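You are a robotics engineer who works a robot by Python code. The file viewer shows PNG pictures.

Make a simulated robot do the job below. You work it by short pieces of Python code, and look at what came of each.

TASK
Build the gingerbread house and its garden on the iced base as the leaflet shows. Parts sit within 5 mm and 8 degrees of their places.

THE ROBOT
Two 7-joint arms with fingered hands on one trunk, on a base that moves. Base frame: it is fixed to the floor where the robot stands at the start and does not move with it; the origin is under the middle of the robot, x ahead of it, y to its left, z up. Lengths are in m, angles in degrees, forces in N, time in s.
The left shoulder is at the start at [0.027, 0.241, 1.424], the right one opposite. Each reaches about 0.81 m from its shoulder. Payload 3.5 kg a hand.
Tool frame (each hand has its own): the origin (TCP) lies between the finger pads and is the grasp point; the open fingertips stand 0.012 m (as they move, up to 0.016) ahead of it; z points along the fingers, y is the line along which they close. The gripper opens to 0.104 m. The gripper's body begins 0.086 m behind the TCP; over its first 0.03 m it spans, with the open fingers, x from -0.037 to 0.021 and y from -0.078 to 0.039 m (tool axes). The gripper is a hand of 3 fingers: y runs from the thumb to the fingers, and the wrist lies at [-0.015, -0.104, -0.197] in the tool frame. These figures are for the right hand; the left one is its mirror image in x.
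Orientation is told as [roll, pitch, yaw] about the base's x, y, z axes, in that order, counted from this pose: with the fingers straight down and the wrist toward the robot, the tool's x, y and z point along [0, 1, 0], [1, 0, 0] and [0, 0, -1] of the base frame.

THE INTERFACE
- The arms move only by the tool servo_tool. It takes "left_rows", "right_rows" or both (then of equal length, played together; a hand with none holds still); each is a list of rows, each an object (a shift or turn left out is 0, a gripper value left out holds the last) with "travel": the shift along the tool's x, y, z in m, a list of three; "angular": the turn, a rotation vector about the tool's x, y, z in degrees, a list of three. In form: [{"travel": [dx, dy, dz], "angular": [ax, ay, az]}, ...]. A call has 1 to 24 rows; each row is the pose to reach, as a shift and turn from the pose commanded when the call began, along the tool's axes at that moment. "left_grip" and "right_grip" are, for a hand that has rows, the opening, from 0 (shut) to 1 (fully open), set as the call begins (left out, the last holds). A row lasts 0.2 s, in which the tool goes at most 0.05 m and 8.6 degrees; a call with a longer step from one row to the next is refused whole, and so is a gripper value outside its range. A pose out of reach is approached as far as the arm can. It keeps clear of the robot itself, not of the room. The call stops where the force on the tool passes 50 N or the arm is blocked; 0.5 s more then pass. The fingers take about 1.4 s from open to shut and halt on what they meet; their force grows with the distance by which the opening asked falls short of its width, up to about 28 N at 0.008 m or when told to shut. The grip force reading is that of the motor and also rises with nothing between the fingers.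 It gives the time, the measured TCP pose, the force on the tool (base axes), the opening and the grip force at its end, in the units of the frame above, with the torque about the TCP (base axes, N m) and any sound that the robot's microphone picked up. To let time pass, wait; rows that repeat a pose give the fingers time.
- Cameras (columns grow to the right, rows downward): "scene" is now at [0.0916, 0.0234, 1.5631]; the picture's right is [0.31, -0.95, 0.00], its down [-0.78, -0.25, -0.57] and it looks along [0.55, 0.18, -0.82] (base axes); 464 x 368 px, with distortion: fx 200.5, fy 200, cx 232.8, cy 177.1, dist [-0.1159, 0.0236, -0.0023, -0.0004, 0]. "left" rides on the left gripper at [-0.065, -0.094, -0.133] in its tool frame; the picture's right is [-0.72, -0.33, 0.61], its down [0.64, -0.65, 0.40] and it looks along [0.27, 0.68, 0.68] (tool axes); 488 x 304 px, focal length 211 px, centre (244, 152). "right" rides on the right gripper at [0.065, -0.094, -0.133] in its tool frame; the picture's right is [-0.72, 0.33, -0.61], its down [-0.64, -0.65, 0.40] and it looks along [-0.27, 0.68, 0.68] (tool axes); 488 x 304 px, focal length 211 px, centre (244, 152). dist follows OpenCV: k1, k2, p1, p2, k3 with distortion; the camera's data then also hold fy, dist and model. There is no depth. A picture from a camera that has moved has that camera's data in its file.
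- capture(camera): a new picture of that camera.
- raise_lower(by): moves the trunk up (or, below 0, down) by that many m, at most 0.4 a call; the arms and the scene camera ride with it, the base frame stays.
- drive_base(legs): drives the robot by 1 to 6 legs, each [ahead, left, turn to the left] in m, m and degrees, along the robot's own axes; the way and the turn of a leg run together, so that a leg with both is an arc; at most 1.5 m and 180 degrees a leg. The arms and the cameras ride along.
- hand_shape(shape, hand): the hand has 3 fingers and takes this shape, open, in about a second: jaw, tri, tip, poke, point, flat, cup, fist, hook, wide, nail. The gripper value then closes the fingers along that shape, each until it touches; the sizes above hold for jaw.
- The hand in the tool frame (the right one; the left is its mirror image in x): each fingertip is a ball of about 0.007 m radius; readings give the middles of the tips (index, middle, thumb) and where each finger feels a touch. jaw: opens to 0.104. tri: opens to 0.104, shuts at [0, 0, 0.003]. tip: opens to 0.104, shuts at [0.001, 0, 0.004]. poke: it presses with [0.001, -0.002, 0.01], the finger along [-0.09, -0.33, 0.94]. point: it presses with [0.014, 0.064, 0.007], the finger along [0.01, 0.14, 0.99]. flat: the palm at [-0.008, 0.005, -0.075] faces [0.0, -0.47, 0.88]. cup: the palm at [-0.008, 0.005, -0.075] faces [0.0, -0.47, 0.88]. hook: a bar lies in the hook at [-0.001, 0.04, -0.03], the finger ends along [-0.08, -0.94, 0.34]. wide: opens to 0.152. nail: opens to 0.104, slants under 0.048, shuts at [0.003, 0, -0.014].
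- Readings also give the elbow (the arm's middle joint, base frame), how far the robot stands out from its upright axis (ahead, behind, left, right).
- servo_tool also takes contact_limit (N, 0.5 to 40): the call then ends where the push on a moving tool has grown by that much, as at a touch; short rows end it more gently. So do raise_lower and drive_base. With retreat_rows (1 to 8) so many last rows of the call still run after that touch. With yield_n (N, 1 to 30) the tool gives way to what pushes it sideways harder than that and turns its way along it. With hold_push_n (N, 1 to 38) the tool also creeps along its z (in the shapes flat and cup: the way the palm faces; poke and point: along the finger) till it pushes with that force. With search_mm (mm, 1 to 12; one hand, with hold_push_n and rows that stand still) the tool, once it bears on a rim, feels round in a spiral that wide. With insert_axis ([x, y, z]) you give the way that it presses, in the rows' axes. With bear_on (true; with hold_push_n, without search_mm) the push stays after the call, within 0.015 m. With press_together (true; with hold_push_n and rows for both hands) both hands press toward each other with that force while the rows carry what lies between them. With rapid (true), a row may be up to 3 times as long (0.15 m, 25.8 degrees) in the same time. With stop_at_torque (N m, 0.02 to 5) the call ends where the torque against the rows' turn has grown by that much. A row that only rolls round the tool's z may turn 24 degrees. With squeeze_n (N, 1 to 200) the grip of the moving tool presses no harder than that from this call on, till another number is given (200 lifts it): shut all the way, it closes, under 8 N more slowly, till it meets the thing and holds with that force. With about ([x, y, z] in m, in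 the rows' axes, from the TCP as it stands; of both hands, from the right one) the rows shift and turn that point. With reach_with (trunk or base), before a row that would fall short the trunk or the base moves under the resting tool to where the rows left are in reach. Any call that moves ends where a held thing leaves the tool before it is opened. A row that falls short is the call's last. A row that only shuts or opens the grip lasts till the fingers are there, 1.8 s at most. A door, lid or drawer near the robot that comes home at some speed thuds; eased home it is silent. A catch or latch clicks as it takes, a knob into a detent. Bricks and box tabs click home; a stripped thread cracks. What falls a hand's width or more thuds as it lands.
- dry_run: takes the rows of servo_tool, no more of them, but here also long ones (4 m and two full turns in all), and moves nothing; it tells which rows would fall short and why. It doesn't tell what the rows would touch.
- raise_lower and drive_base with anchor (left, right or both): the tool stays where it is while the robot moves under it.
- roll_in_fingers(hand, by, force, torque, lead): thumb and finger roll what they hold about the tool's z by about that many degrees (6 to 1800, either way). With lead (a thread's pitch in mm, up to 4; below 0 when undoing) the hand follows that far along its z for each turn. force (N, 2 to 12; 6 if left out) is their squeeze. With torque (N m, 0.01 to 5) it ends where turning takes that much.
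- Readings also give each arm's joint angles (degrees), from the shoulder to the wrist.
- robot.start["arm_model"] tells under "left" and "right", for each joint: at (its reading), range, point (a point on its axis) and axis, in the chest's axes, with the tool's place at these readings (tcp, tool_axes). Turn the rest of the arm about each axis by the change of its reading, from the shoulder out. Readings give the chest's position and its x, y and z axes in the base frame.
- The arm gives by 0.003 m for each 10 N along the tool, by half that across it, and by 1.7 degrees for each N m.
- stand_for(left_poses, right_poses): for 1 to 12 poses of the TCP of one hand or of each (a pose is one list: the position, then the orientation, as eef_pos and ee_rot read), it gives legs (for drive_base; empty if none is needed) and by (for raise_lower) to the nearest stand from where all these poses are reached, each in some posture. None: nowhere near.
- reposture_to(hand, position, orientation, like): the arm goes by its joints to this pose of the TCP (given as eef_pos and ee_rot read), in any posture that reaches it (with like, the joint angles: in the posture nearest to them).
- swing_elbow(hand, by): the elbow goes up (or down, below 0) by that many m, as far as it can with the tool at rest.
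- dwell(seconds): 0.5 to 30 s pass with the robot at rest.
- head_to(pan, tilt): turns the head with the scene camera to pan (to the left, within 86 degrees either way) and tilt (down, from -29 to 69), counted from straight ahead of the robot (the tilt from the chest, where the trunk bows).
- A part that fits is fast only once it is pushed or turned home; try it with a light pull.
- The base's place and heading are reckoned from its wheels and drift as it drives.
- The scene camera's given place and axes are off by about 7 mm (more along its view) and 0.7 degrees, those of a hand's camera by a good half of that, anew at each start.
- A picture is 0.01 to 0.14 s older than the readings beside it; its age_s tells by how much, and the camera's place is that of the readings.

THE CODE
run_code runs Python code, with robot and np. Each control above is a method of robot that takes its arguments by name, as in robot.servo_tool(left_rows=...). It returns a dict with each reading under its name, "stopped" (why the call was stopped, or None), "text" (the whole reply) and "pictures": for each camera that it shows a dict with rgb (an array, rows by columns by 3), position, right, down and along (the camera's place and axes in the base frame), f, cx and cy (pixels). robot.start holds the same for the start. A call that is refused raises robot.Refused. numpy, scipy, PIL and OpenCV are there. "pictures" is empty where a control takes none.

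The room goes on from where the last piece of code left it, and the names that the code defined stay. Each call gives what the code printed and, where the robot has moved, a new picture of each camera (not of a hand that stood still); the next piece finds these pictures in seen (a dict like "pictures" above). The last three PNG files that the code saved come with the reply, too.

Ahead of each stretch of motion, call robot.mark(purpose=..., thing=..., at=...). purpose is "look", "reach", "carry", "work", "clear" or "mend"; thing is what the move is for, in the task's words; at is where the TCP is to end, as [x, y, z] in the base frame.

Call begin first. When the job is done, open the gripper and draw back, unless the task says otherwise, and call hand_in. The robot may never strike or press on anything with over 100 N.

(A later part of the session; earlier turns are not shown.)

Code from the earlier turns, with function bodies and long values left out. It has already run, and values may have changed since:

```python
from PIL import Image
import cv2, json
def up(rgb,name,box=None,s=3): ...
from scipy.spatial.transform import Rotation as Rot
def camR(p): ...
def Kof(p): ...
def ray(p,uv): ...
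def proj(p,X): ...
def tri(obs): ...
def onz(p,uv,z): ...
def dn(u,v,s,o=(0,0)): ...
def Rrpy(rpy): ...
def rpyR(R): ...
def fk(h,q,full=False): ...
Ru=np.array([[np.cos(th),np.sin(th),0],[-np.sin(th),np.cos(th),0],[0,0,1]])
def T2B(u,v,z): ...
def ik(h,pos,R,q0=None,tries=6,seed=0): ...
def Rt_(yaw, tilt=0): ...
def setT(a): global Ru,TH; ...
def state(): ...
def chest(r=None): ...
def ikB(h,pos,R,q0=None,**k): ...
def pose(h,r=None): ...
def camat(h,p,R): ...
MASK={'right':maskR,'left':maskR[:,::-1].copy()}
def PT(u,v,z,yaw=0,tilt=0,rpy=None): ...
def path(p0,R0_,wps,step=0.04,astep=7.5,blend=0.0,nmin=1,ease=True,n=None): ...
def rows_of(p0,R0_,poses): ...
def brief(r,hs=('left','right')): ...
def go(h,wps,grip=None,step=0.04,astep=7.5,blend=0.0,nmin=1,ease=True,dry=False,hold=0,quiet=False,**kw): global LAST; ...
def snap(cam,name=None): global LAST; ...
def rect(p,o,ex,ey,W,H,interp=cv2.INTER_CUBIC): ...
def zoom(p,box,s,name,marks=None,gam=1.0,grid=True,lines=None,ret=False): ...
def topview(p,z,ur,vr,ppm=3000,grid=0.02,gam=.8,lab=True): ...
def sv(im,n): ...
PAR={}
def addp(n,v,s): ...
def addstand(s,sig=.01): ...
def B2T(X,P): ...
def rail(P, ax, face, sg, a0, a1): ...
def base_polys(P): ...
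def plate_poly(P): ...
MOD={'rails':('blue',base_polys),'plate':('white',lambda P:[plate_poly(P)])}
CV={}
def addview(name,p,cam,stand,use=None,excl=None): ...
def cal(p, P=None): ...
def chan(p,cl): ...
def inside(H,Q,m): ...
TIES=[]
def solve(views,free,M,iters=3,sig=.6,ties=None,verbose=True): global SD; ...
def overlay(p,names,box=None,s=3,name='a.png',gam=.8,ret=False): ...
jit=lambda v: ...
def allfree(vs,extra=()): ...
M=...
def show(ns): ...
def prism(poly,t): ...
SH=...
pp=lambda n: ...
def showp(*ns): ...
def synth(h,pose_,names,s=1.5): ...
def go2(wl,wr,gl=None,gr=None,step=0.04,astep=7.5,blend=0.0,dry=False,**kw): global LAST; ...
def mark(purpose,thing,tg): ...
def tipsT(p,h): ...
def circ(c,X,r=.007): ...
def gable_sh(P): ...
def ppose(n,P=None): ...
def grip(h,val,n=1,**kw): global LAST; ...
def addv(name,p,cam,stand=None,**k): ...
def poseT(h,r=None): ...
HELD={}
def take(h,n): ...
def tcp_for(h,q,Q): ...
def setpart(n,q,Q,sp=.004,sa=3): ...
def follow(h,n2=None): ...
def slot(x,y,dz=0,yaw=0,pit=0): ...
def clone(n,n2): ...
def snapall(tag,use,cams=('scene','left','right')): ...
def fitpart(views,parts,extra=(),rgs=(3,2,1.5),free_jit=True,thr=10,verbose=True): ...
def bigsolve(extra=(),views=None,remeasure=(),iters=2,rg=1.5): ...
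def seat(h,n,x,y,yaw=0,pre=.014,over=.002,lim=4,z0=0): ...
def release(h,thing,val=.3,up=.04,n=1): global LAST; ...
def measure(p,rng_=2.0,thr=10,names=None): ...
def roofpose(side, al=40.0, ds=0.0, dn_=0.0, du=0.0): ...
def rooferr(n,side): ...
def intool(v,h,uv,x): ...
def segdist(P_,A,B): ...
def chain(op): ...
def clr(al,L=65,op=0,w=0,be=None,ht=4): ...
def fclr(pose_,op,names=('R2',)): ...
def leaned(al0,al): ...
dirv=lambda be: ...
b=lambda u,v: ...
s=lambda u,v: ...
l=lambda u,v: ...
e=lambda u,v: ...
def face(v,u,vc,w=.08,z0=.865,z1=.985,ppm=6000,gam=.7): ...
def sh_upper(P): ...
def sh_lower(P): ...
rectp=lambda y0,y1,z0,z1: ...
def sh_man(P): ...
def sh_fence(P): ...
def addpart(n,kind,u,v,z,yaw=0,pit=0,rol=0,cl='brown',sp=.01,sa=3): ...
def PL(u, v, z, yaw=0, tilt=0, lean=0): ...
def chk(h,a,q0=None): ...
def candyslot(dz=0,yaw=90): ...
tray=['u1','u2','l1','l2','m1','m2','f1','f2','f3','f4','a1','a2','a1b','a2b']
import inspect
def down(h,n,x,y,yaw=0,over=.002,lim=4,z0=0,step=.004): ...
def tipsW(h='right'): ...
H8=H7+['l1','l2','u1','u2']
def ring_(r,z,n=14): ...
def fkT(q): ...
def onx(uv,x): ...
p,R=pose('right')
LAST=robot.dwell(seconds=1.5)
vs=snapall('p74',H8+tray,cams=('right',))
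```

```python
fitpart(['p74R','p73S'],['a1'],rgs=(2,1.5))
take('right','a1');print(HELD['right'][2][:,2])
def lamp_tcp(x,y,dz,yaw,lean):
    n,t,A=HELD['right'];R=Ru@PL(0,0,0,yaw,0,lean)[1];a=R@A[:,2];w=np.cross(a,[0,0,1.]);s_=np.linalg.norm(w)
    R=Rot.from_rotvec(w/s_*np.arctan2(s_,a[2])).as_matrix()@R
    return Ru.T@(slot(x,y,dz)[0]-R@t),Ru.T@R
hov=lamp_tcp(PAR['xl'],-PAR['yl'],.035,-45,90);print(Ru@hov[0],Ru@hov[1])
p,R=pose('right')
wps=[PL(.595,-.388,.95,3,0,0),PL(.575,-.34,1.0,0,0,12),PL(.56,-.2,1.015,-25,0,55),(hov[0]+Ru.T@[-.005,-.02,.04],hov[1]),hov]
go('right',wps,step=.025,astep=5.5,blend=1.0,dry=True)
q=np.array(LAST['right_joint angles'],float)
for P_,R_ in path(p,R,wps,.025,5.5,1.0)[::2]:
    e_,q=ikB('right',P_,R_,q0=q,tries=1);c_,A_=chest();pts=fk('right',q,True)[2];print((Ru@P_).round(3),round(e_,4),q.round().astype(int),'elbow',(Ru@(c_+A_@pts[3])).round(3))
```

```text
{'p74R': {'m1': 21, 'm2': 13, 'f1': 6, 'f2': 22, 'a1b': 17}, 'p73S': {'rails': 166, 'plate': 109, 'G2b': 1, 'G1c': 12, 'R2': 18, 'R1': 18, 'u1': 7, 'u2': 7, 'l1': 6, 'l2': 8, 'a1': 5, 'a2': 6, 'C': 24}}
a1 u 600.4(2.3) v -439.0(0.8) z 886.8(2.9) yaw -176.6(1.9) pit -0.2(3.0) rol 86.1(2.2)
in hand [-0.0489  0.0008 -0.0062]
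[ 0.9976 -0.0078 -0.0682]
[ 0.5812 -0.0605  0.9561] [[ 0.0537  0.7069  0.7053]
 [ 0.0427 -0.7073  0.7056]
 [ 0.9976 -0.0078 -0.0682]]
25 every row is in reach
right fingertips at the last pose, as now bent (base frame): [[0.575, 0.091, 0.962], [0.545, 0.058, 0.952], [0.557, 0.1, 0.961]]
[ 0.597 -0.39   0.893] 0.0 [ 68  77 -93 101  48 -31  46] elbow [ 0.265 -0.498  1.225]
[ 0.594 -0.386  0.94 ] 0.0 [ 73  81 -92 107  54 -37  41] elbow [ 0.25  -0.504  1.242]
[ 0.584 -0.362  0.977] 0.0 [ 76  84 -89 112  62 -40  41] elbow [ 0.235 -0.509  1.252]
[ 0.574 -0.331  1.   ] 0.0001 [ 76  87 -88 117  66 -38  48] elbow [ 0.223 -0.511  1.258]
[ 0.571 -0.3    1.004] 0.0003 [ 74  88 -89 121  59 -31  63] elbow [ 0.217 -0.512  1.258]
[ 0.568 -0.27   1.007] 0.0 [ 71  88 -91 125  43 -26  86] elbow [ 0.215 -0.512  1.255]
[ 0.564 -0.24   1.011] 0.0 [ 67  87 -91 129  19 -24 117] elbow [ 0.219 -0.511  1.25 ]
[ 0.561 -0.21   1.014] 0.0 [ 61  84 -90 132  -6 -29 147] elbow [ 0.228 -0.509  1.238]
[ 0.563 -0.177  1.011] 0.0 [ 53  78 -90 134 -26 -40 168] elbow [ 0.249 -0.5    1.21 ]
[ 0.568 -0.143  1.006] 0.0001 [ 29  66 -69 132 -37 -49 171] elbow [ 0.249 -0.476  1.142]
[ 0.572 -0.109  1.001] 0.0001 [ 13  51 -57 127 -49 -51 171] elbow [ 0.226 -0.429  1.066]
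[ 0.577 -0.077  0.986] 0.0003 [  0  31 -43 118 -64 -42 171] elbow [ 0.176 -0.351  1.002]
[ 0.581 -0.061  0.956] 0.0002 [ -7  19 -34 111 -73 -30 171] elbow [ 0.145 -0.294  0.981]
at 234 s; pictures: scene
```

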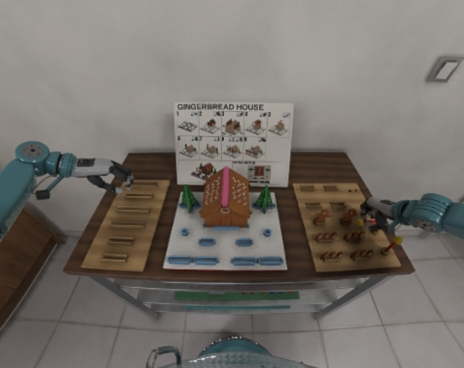

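```python
fin=lamp_tcp(PAR['xl'],-PAR['yl'],0.0,-45,90)
go('right',wps+[fin],step=.025,astep=5.5,blend=1.0,dry=True)
wps2=[PL(.595,-.388,.95,3,0,0),PL(.585,-.34,1.0,5,0,20),PL(.575,-.22,1.02,0,0,62),PL(.575,-.13,1.01,-22,0,80),(hov[0]+Ru.T@[-.003,-.012,.03],hov[1]),hov]
go('right',wps2+[fin],step=.025,astep=5.5,blend=1.0,dry=True)
q=np.array(LAST['right_joint angles'],float)
for i,(P_,R_) in enumerate(path(p,R,wps2+[fin],.008,1.8,3.0)):
    e_,q=ikB('right',P_,R_,q0=q,tries=1);c_,A_=chest();pts=fk('right',q,True)[2]
    if i%6==0: print((Ru@P_).round(3),round(e_,4),q.round().astype(int),'elbow',(Ru@(c_+A_@pts[3])).round(3))
print(q.round())
```

```text
26 right hand would fall short: row 24 (row 24: the arm would meet the robot's body; short by 0.012 m and 0.0 degrees; another posture of the arm reaches the last pose; with reach_with the robot looks for a place from which the rows are in reach)
right fingertips at the last pose, as now bent (base frame): [[0.575, 0.091, 0.927], [0.545, 0.058, 0.917], [0.557, 0.1, 0.926]]
28 every row is in reach
right fingertips at the last pose, as now bent (base frame): [[0.575, 0.091, 0.927], [0.545, 0.058, 0.917], [0.557, 0.1, 0.926]]
[ 0.597 -0.39   0.885] 0.0 [ 67  76 -94 100  47 -30  46] elbow [ 0.268 -0.497  1.222]
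[ 0.595 -0.388  0.932] 0.0001 [ 72  80 -92 106  54 -36  41] elbow [ 0.253 -0.504  1.239]
[ 0.592 -0.372  0.967] 0.0003 [ 75  83 -90 108  68 -37  33] elbow [ 0.24  -0.507  1.249]
[ 0.586 -0.346  0.993] 0.0003 [ 76  85 -88 107  86 -34  23] elbow [ 0.232 -0.509  1.254]
[ 0.583 -0.317  1.004] 0.0003 [ 75  85 -88 107 101 -30  17] elbow [ 0.23  -0.51   1.254]
[ 0.581 -0.286  1.009] 0.0 [ 72  85 -88 107 117 -24   8] elbow [ 0.232 -0.509  1.249]
[ 0.578 -0.255  1.014] 0.0 [ 66  83 -86 107 139 -20  -7] elbow [ 0.236 -0.507  1.242]
[ 0.576 -0.225  1.019] 0.0001 [ 52  81 -75 108 163 -18 -26] elbow [ 0.24  -0.504  1.224]
[ 0.575 -0.191  1.017] 0.0 [ 17  74 -42 113 163  -8 -27] elbow [ 0.222 -0.496  1.178]
[ 0.575 -0.157  1.013] 0.0 [  3  62 -30 119 161   3 -30] elbow [ 0.201 -0.472  1.119]
[ 0.575 -0.125  1.007] 0.0 [ -4  47 -25 121 155  12 -33] elbow [ 0.174 -0.425  1.056]
[ 0.577 -0.099  0.997] 0.0 [ -9  30 -24 122 144  19 -37] elbow [ 0.142 -0.352  1.005]
[ 0.579 -0.074  0.982] 0.0 [-15   8 -20 117 126  17 -38] elbow [ 0.104 -0.242  0.979]
[ 0.581 -0.061  0.941] 0.0001 [-17  -6 -11 107 114   1 -36] elbow [ 0.095 -0.174  0.982]
[-17. -13.  -4. 103. 113.  -8. -40.]
at 234 s; pictures: scene
```

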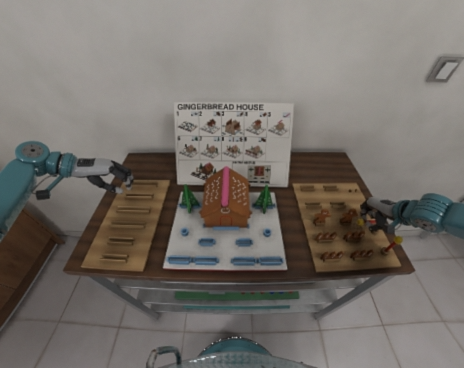

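```python
mark('carry','lamp',fin)
go('right',wps2,step=.025,astep=5.5,blend=1.0)
print(LAST['right_fingertips'],LAST['right_elbow'])
follow('right')
vs=snapall('p75',H8+tray)
overlay(CV['p75R'],['a1','a1b','rails'],None,2,'a.png',gam=.7)
overlay(CV['p75S'],['a1','a1b'],(235,185,335,275),9,'b.png',gam=.7)
overlay(CV['p75L'],['a1','a1b'],(295,20,375,90),11,'c.png')
```

```text
t 240.3 stopped: None
  right T [ 0.5817 -0.0589  0.9583] rpy [ 86.1   0.4 -44.8] F [-0.2 -0.4 -0.5] M [ 0.03 -0.01 -0.04] w 0.0043 g 5.0 q [-10  13 -28 111 107  23 -14]
   > right_touch: [[0.0035, 0.0023, -0.011], -, [0.0029, -0.0074, -0.0131]]
   > right joints allow a turn about the tool's z of: [40.0, 0.0]
[[0.004, 0.0076, -0.0138], [-0.0084, -0.0029, -0.0556], [0.0026, -0.0124, -0.0143]] [0.1969, -0.2192, 0.9788]
at 240 s; pictures: scene, right, a.png, b.png, c.png
```

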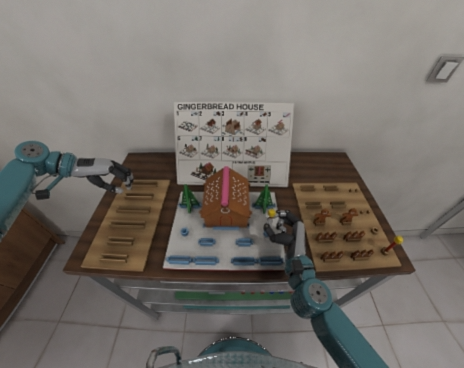

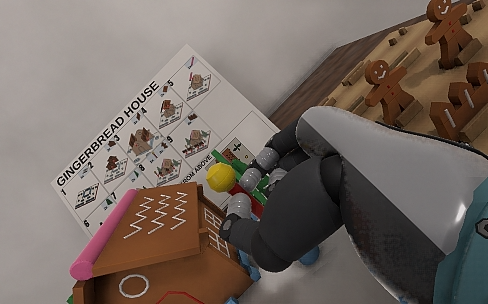

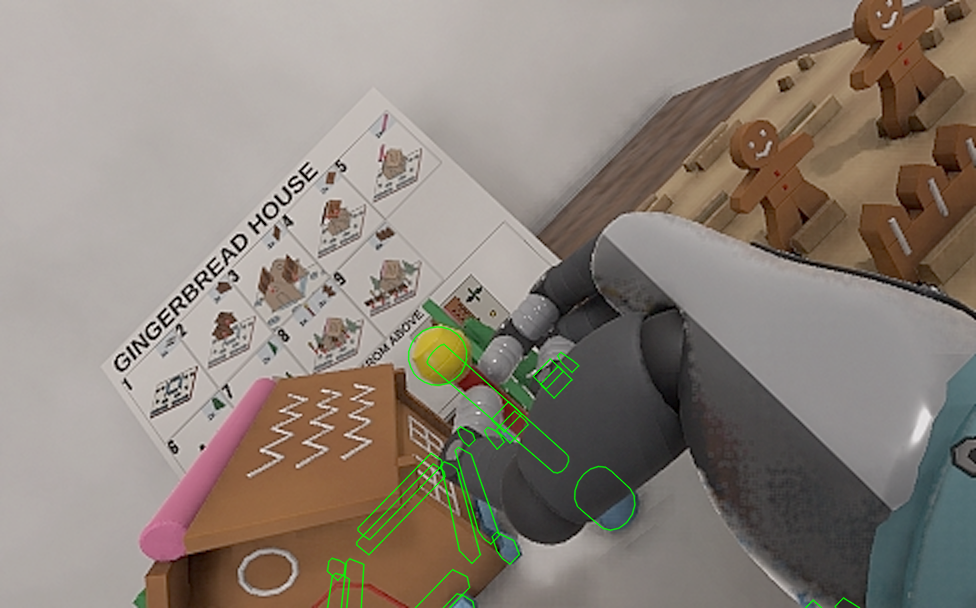

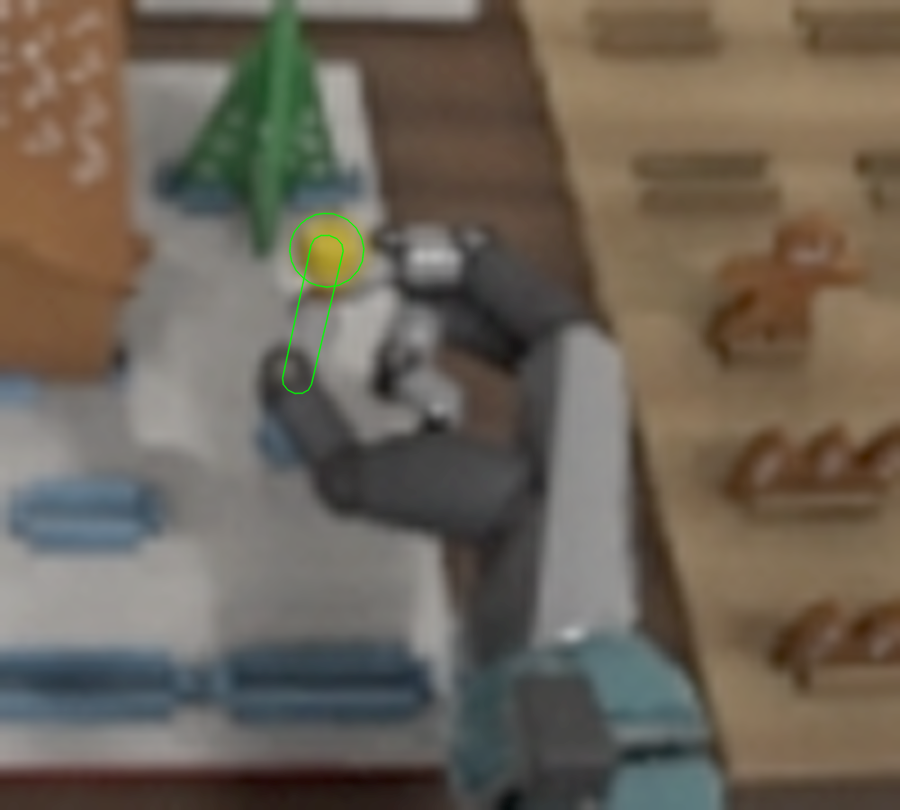

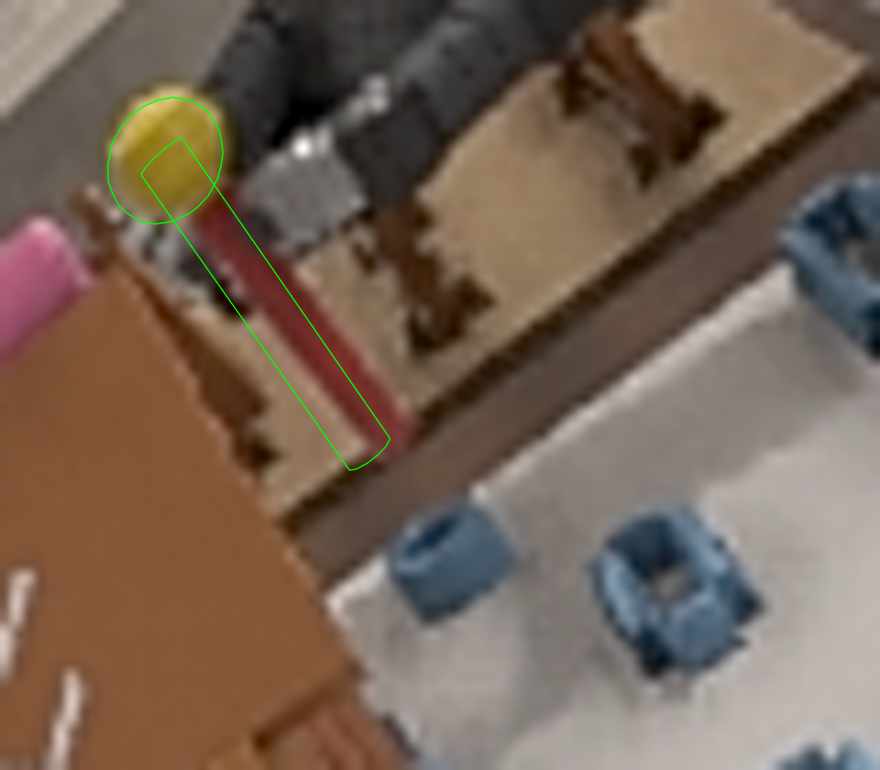

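```python
overlay(CV['p75R'],['a1','a1b'],(195,150,285,240),10,'a.png',gam=.6)
print(TIES[:2], MOD['a1'][0])
fitpart(['p75L','p75R','p75S'],['a1'],rgs=(4,3,2,1.5))
overlay(CV['p75R'],['a1','a1b'],(195,150,285,240),10,'b.png',gam=.6)
overlay(CV['p75L'],['a1','a1b','rails'],(295,20,375,90),11,'c.png')
```

```text
[] red
{'p75L': {'rails': 230, 'plate': 167, 'G1c': 3, 'R2': 3, 'R1': 20, 'u2': 47, 'l1': 2, 'm2': 1, 'f3': 2, 'a1': 19, 'C': 34}, 'p75R': {'rails': 30, 'G2b': 9, 'G1c': 10, 'R2': 21, 'R1': 4, 'u1': 11, 'u2': 2, 'l2': 2, 'm1': 18, 'm2': 17, 'f1': 3, 'a1b': 17, 'C': 50}, 'p75S': {'rails': 134, 'plate': 102, 'G2b': 1, 'G1c': 12, 'R2': 18, 'R1': 18, 'u1': 7, 'u2': 7, 'l1': 6, 'l2': 9, 'a2': 7, 'C': 24}}
a1 u 570.8(1.0) v -66.6(2.8) z 910.3(0.4) yaw 135.6(3.0) pit -2.0(1.9) rol 2.0(1.8)
at 240 s; pictures: a.png, b.png, c.png
```

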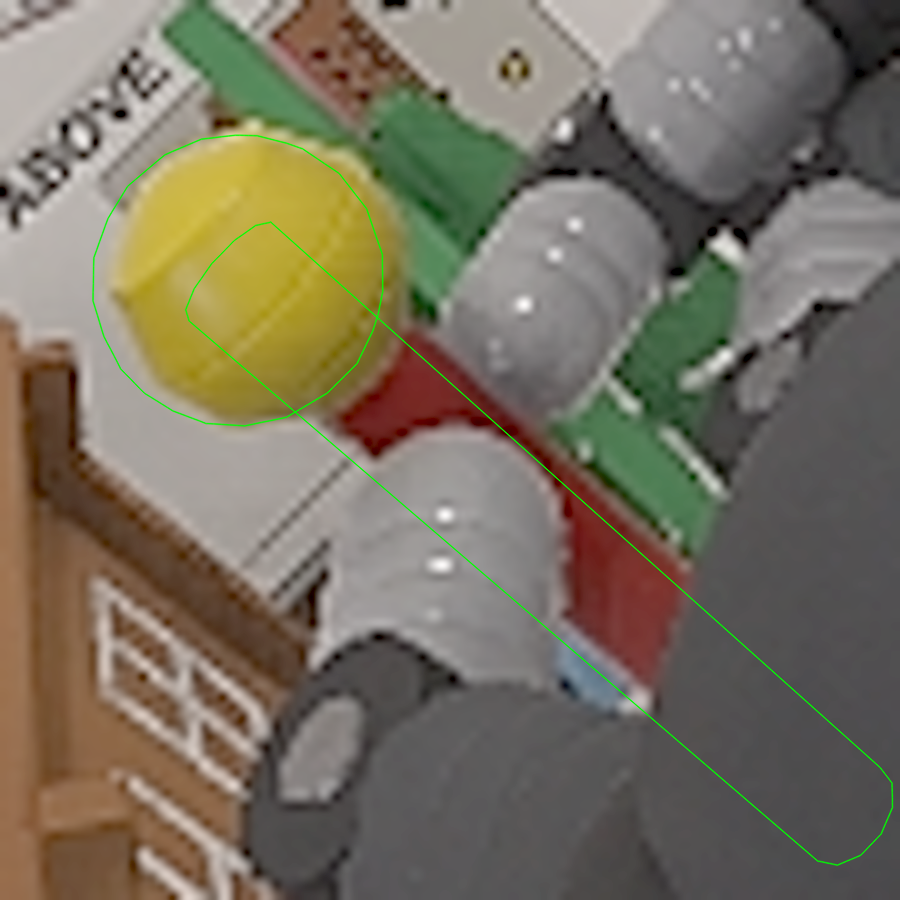

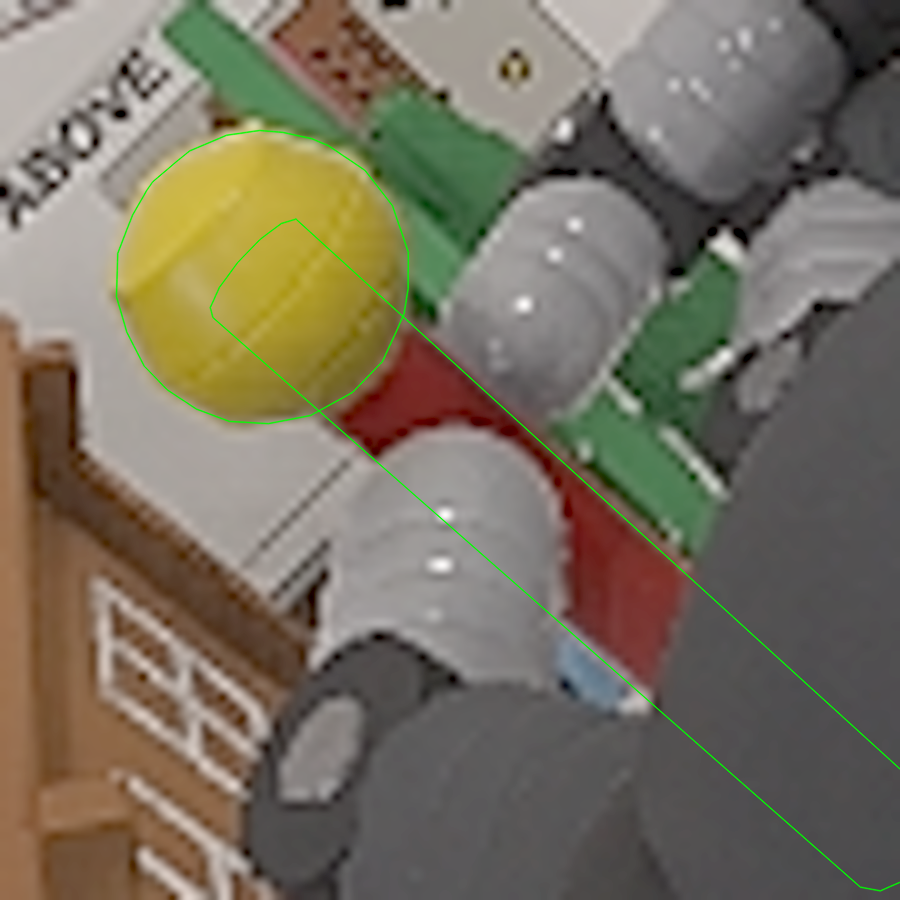

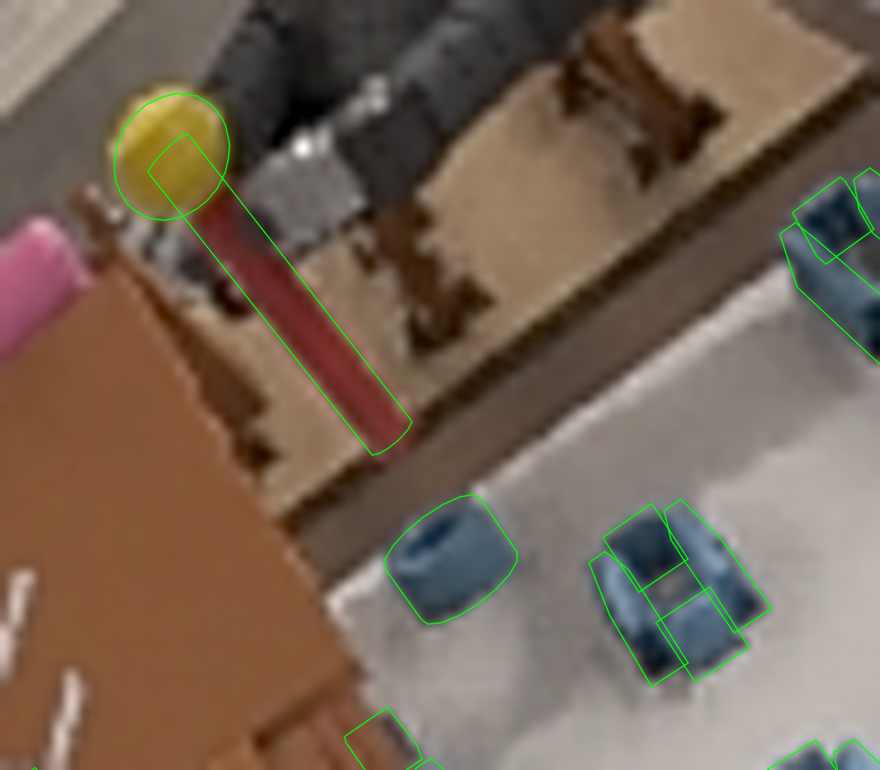

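```python
MASKJ=MASK['right'].copy()
def nailmask():
    m=MASKJ.copy();m[150:230,200:268]=0
    cv2.fillPoly(m,[np.array([(222,230),(230,213),(232,201),(240,196),(248,200),(248,215),(262,224),(267,208),(275,185),(290,170),(300,304),(200,304)],np.int32)],int(MASKJ.max()))
    return m
MASK['right']=nailmask()
follow('right');q,Q=ppose('a1');setpart('a1',q,Q,sp=.006,sa=5)
addp('post_dummy',0,1)
print([k for k in PAR if 'post' in k or k.startswith('lp') or k.startswith('a_')]);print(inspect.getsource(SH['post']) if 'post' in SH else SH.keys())
fitpart(['p75L','p75R','p75S'],['a1'],rgs=(4,3,2,1.5))
im=overlay(CV['p75R'],['a1','a1b'],(195,150,285,240),10,'b.png',gam=.6,ret=True)
for m in M['p75R'].get('a1',[]): cv2.circle(im,tuple(np.round((m[3:5]-[195,150]+.5)*10-.5).astype(int)),3,(255,255,0),-1)
Image.fromarray(im).save('b.png')
print(slot(PAR['xl'],-PAR['yl']), ppose('a1')[1][:,2])
```

```text
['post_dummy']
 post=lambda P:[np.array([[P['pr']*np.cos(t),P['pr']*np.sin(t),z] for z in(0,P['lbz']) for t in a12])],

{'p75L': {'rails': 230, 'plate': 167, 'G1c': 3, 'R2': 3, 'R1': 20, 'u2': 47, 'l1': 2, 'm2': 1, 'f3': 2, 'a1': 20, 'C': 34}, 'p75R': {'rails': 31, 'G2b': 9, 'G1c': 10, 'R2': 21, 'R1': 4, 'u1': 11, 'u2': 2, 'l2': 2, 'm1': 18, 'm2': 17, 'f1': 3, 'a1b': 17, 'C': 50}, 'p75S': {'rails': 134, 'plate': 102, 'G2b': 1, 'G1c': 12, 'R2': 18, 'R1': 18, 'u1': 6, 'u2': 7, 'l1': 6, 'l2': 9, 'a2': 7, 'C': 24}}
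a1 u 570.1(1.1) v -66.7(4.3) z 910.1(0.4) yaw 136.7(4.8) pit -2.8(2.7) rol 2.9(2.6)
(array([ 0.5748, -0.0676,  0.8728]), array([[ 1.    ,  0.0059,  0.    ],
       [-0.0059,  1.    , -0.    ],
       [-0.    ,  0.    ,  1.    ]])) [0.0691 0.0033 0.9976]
at 240 s; pictures: b.png
```

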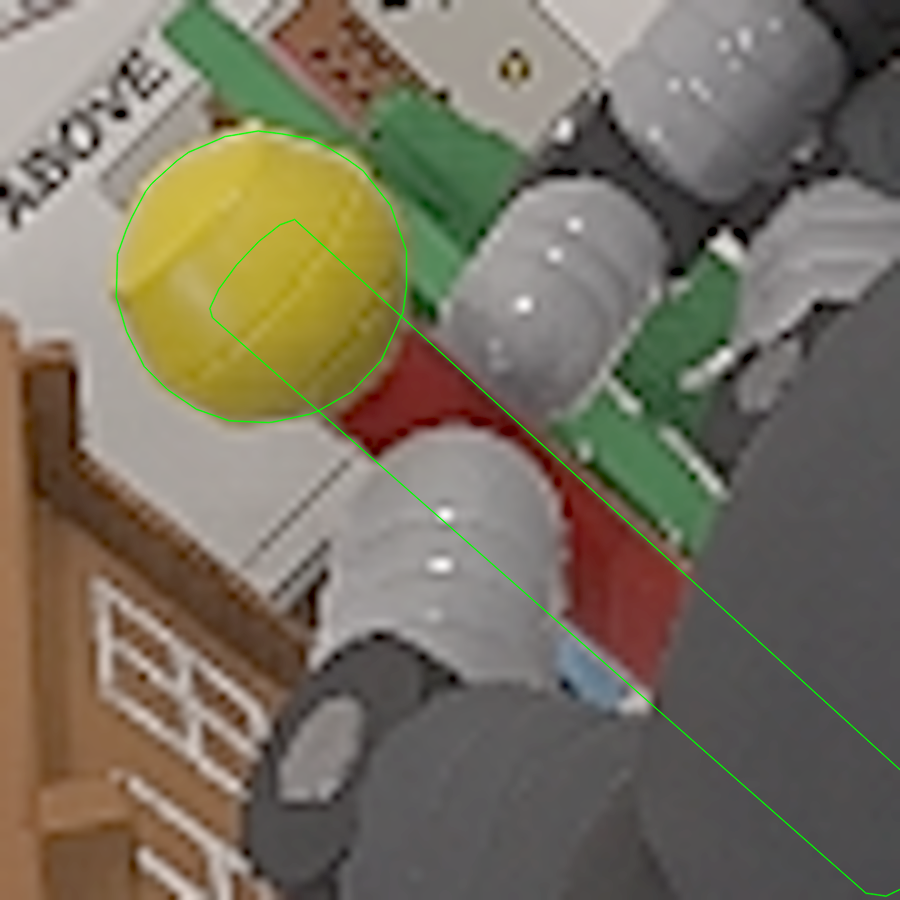

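```python
take('right','a1')
def lamp_tcp2(x,y,dz,R,axis=(0,0,1.)):
    n,t,A=HELD['right'];axis=np.array(axis)/np.linalg.norm(axis);a=R@A[:,2];w=np.cross(a,axis);s_=np.linalg.norm(w)
    R=Rot.from_rotvec(w/s_*np.arctan2(s_,a@axis)).as_matrix()@R
    return Ru.T@(slot(x,y,dz)[0]-R@t),Ru.T@R
Rc=poseT('right')[1];ax=(.022,0,1)
t1=lamp_tcp2(PAR['xl'],-PAR['yl'],.021,Rc,ax);t2=lamp_tcp2(PAR['xl'],-PAR['yl'],.0,Rc,ax)
P_,R_=Ru@t2[0],Ru@t2[1]
for y_,z_ in ((-.078,-.086),(-.045,-.086),(.039,-.086),(-.078,-.116),(.039,-.116)): print((P_+R_@[-.037,y_,z_]).round(3))
print('wrist',P_+R_@[-.015,-.104,-.197],'table edge',onz(cal(CV['p75S']),(240,274.5),.86))
go('right',[t1,t2],dry=True,step=.006,ease=False)
go('right',t1,step=.006,ease=False)
follow('right');q,Q=ppose('a1');setpart('a1',q,Q,sp=.003,sa=1.5)
vs=snapall('p76',H8+tray)
fitpart(vs,['a1'],rgs=(3,2,1.5));print(ppose('a1')[1][:,2])
overlay(CV['p76R'],['a1','a1b','rails'],(190,140,340,290),6,'a.png',gam=.6)
overlay(CV['p76L'],['a1','a1b','rails'],(295,20,375,90),11,'c.png')
```

```text
in hand [-0.049  -0.0024 -0.0104]
[ 0.468 -0.067  0.885]
[ 0.491 -0.091  0.886]
[ 0.551 -0.15   0.888]
[ 0.447 -0.089  0.886]
[ 0.53  -0.171  0.889]
wrist [ 0.3714 -0.1268  0.9104] table edge [0.4559 0.0152 0.86  ]
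7 every row is in reach
right fingertips at the last pose, as now bent (base frame): [[0.577, 0.091, 0.925], [0.548, 0.058, 0.913], [0.56, 0.099, 0.924]]
t 241.3 stopped: None
  right T [ 0.584  -0.0615  0.9433] rpy [ 88.1  -1.4 -44.7] F [-0.2 -0.3 -0.4] M [-0.   -0.01 -0.04] w 0.0043 g 4.9 q [ -9  13 -28 105  88  23   6]
   > right_touch: [[0.0028, 0.0024, -0.0108], -, [0.0028, -0.0066, -0.0128]]
   > right joints allow a turn about the tool's z of: [0.0, -230.0]
{'p76S': {'rails': 143, 'plate': 99, 'G2b': 1, 'G1c': 12, 'R2': 18, 'R1': 18, 'u1': 7, 'u2': 7, 'l1': 6, 'l2': 9, 'a2': 9, 'C': 24}, 'p76L': {'rails': 231, 'plate': 168, 'G1c': 3, 'R2': 4, 'R1': 20, 'u2': 47, 'l1': 2, 'm2': 1, 'a1': 18, 'a2': 6, 'C': 34}, 'p76R': {'rails': 23, 'G2b': 11, 'G1c': 10, 'R2': 23, 'R1': 8, 'u1': 15, 'l2': 5, 'm1': 22, 'm2': 7, 'f1': 5, 'a1b': 5, 'C': 52}}
a1 u 575.0(0.8) v -68.3(1.7) z 893.9(0.7) yaw 136.9(1.5) pit -0.7(1.2) rol 1.0(1.2)
[0.0208 0.0053 0.9998]
at 241 s; pictures: scene, right, a.png, c.png
```

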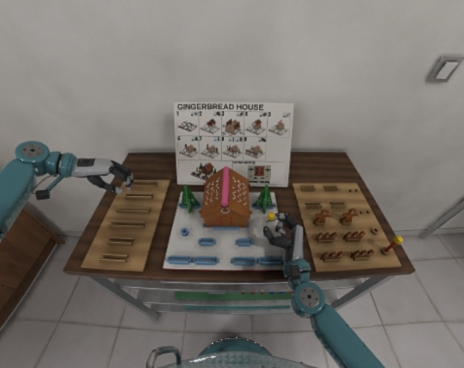

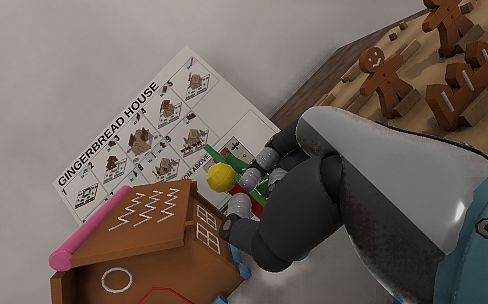

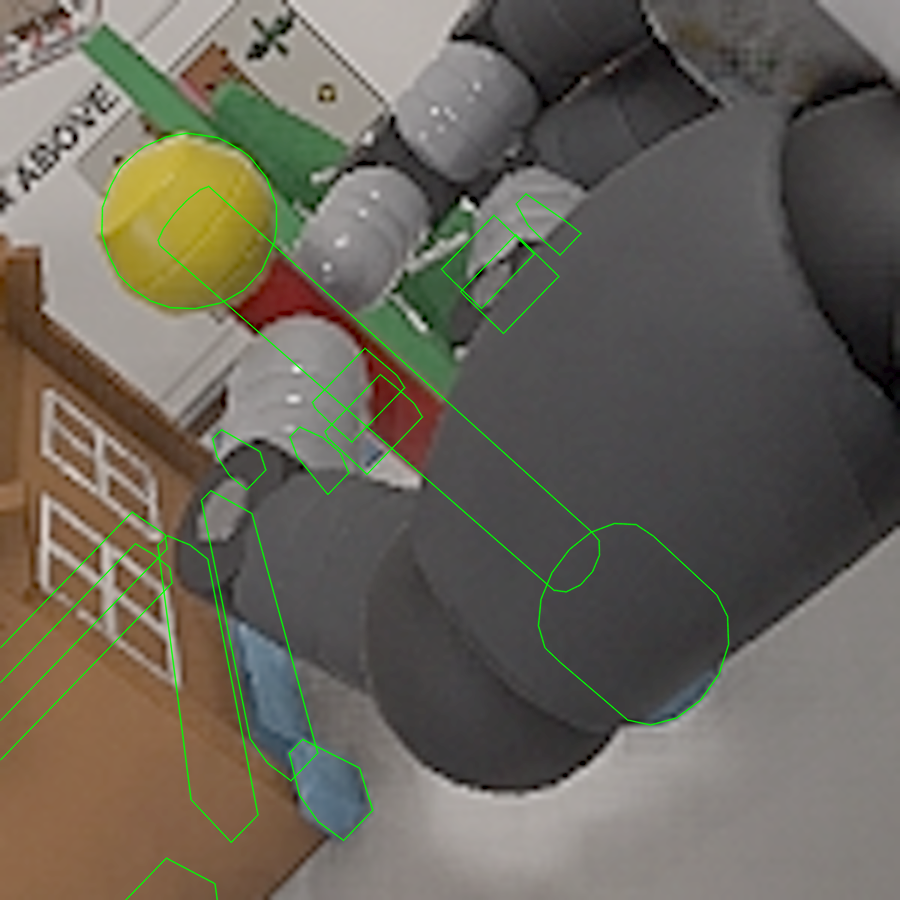

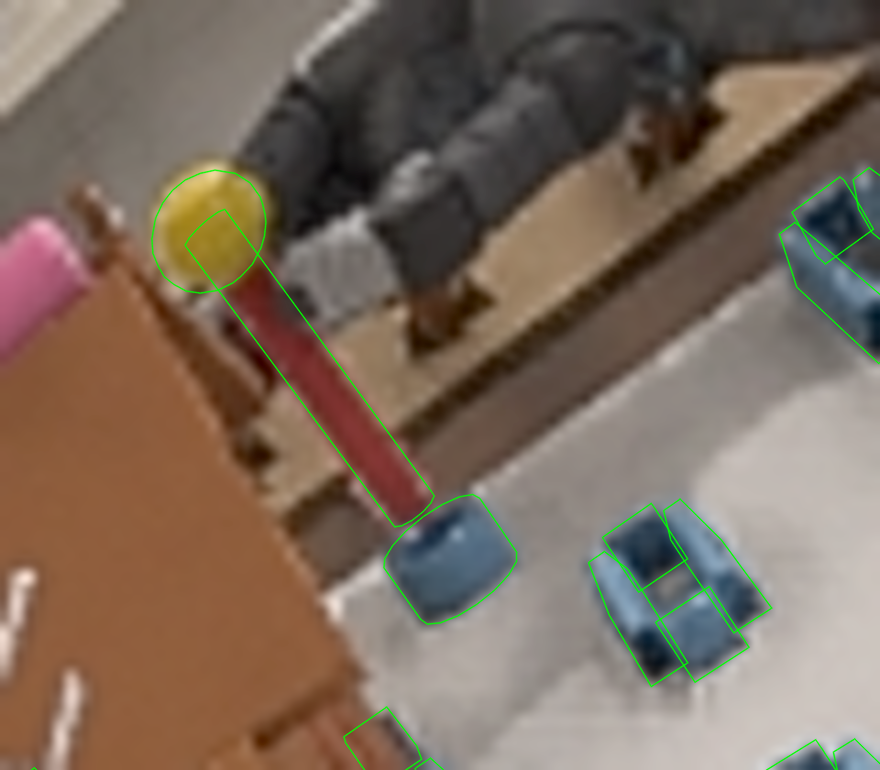

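```python
take('right','a1')
t2=lamp_tcp2(PAR['xl'],-PAR['yl']-.0003,-.001,poseT('right')[1],(.015,0,1))
go('right',t2,step=.003,ease=False,contact_limit=2.5)
follow('right');q,Q=ppose('a1');setpart('a1',q,Q,sp=.003,sa=1.5);print((q-slot(PAR['xl'],-PAR['yl'])[0])*1e3)
vs=snapall('p77',H8+tray)
fitpart(vs,['a1'],rgs=(3,2,1.5));print(ppose('a1')[1][:,2])
overlay(CV['p77R'],['a1','a1b'],(190,140,340,290),6,'a.png',gam=.6)
overlay(CV['p77L'],['a1','a1b'],(305,10,385,90),11,'c.png')
```

```text
in hand [-0.0497 -0.0028 -0.0095]
t 243.8 stopped: stopped in row 8 (right hand): the force on the tool changed by as much as was asked; the commanded pose now lies on the row's line, as far along as the tool got
  right T [ 0.5825 -0.0608  0.9224] rpy [ 88.6  -1.3 -45. ] F [0.2 0.1 0.6] M [ 0.01 -0.02 -0.01] w 0.0043 g 4.9 q [ -7  15 -31 100  81  26  15]
   > right_touch: [[0.0011, 0.0012, -0.0098], -, [0.0035, -0.0064, -0.0114]]
   > right joints allow a turn about the tool's z of: [10.0, -230.0]
   > stopped in row 8 (right hand): the force on the tool changed by as much as was asked; the commanded pose now lies on the row's line, as far along as the tool got
[-1.0146  0.2953  0.0442]
{'p77S': {'rails': 151, 'plate': 96, 'G2b': 1, 'G1c': 12, 'R2': 18, 'R1': 18, 'u1': 7, 'u2': 7, 'l1': 6, 'l2': 9, 'a2': 7, 'C': 24}, 'p77L': {'rails': 228, 'plate': 167, 'G1c': 4, 'R2': 2, 'R1': 20, 'u2': 47, 'l1': 2, 'm2': 1, 'f2': 2, 'f4': 4, 'a1': 16, 'a2': 12, 'C': 34}, 'p77R': {'rails': 40, 'G2b': 16, 'G1c': 8, 'R2': 24, 'R1': 13, 'u1': 17, 'l2': 17, 'm1': 31, 'm2': 1, 'f1': 8, 'a1b': 19, 'C': 55}}
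a1 u 574.1(0.9) v -67.0(1.6) z 874.8(0.4) yaw 136.7(1.5) pit -1.1(1.2) rol 1.0(1.2)
[ 0.0253 -0.0001  0.9997]
at 244 s; pictures: scene, right, a.png, c.png
```

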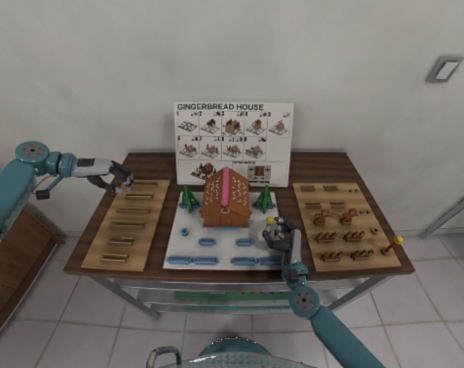

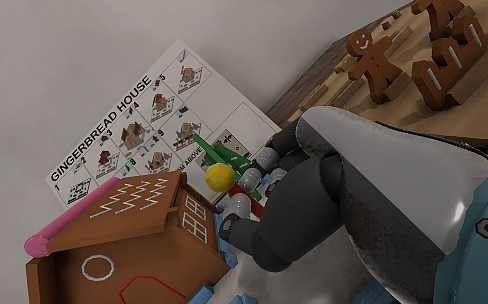

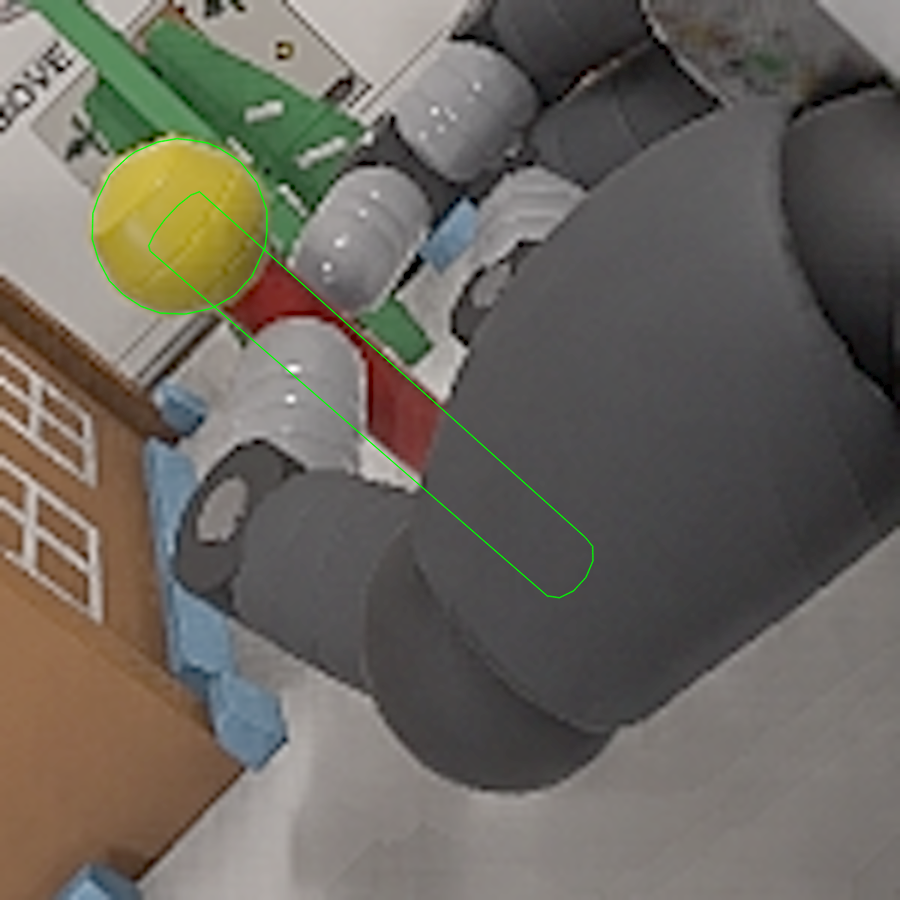

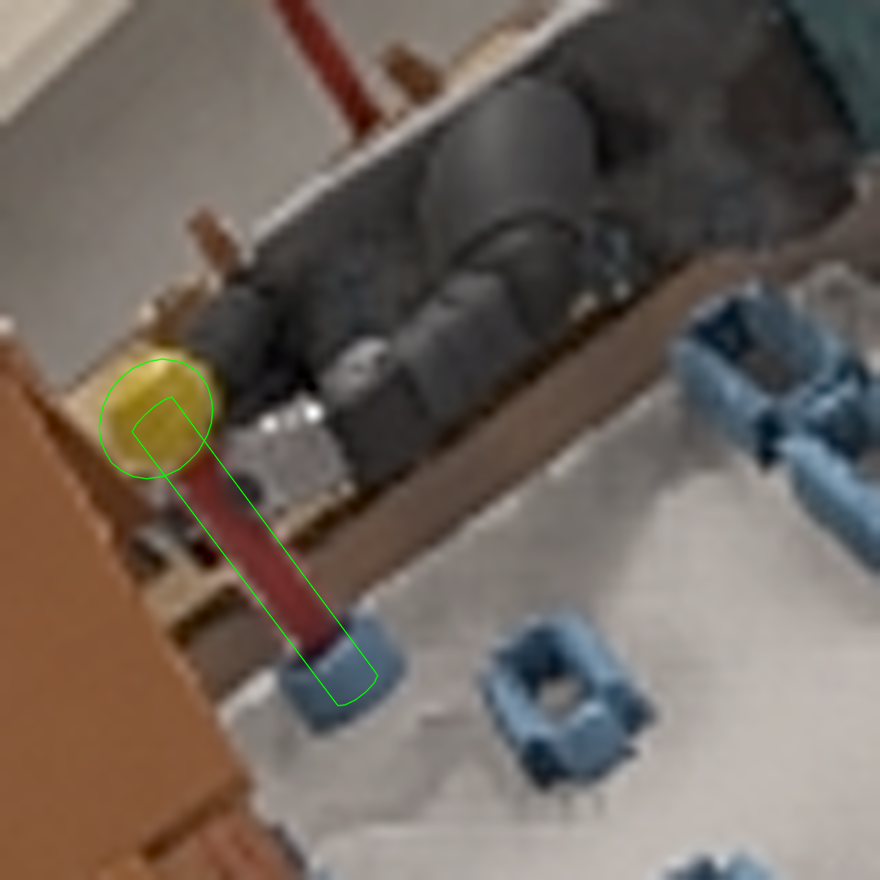

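```python
p,R=pose('right');back=(p-R[:,2]*.04+[0,0,.012],R)
mark('clear','lamp',back)
LAST=robot.servo_tool(right_rows=[{'travel':[0,0,0]}],right_grip=.24);HELD.pop('right',None)
go('right',[(p-R[:,2]*.025+[0,0,.003],R),back],step=.012,ease=False)
tray.remove('a1');tray.remove('a1b');H8=H8+['a1','a1b']
MASK['right']=MASKJ
wps=[PL(.555,-.11,1.0,-30,0,82),PL(.565,-.22,1.03,0,0,62),PL(.54,-.35,1.02,5,0,20),PL(.503,-.416,1.0,0,0,0)]
go('right',wps,step=.04,astep=7.5,blend=1.0,dry=True)
vs=snapall('p78',H8+tray)
fitpart(vs,['a1'],rgs=(3,2,1.5));print(ppose('a1')[1][:,2])
overlay(CV['p78R'],['a1','a1b'],(140,110,340,290),5,'a.png',gam=.6)
overlay(CV['p78L'],['a1','a1b'],(305,10,385,90),11,'c.png')
```

```text
t 246.5 stopped: None
  right T [ 0.5545 -0.0884  0.9359] rpy [ 88.6  -1.3 -44.9] F [-0.   0.3 -0.1] M [0.   0.   0.01] w 0.0248 g 0.1 q [-14  20 -29 108  82  26  15]
   > right joints allow a turn about the tool's z of: [10.0, -230.0]
17 every row is in reach
right fingertips at the last pose, as now bent (base frame): [[0.619, -0.25, 1.012], [0.6, -0.267, 1.047], [0.581, -0.261, 1.014]]
{'p78S': {'rails': 161, 'plate': 106, 'G2b': 1, 'G1c': 12, 'R2': 18, 'R1': 18, 'u1': 7, 'u2': 7, 'l1': 6, 'l2': 9, 'a1': 6, 'a2': 8, 'C': 24}, 'p78L': {'rails': 229, 'plate': 167, 'G1c': 3, 'R2': 1, 'R1': 20, 'u2': 47, 'l1': 2, 'm2': 1, 'a1': 16, 'a2': 5, 'C': 34}, 'p78R': {'rails': 51, 'plate': 16, 'G2b': 11, 'G1c': 8, 'R2': 20, 'R1': 10, 'u1': 14, 'l2': 18, 'm1': 21, 'm2': 26, 'f1': 5, 'f2': 6, 'f3': 4, 'a1': 4, 'a1b': 18, 'C': 49}}
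a1 u 574.0(0.9) v -67.7(1.2) z 874.9(0.5) yaw 136.7(1.5) pit -0.5(1.0) rol 0.5(1.2)
[0.0128 0.     0.9999]
at 247 s; pictures: scene, right, a.png, c.png
```

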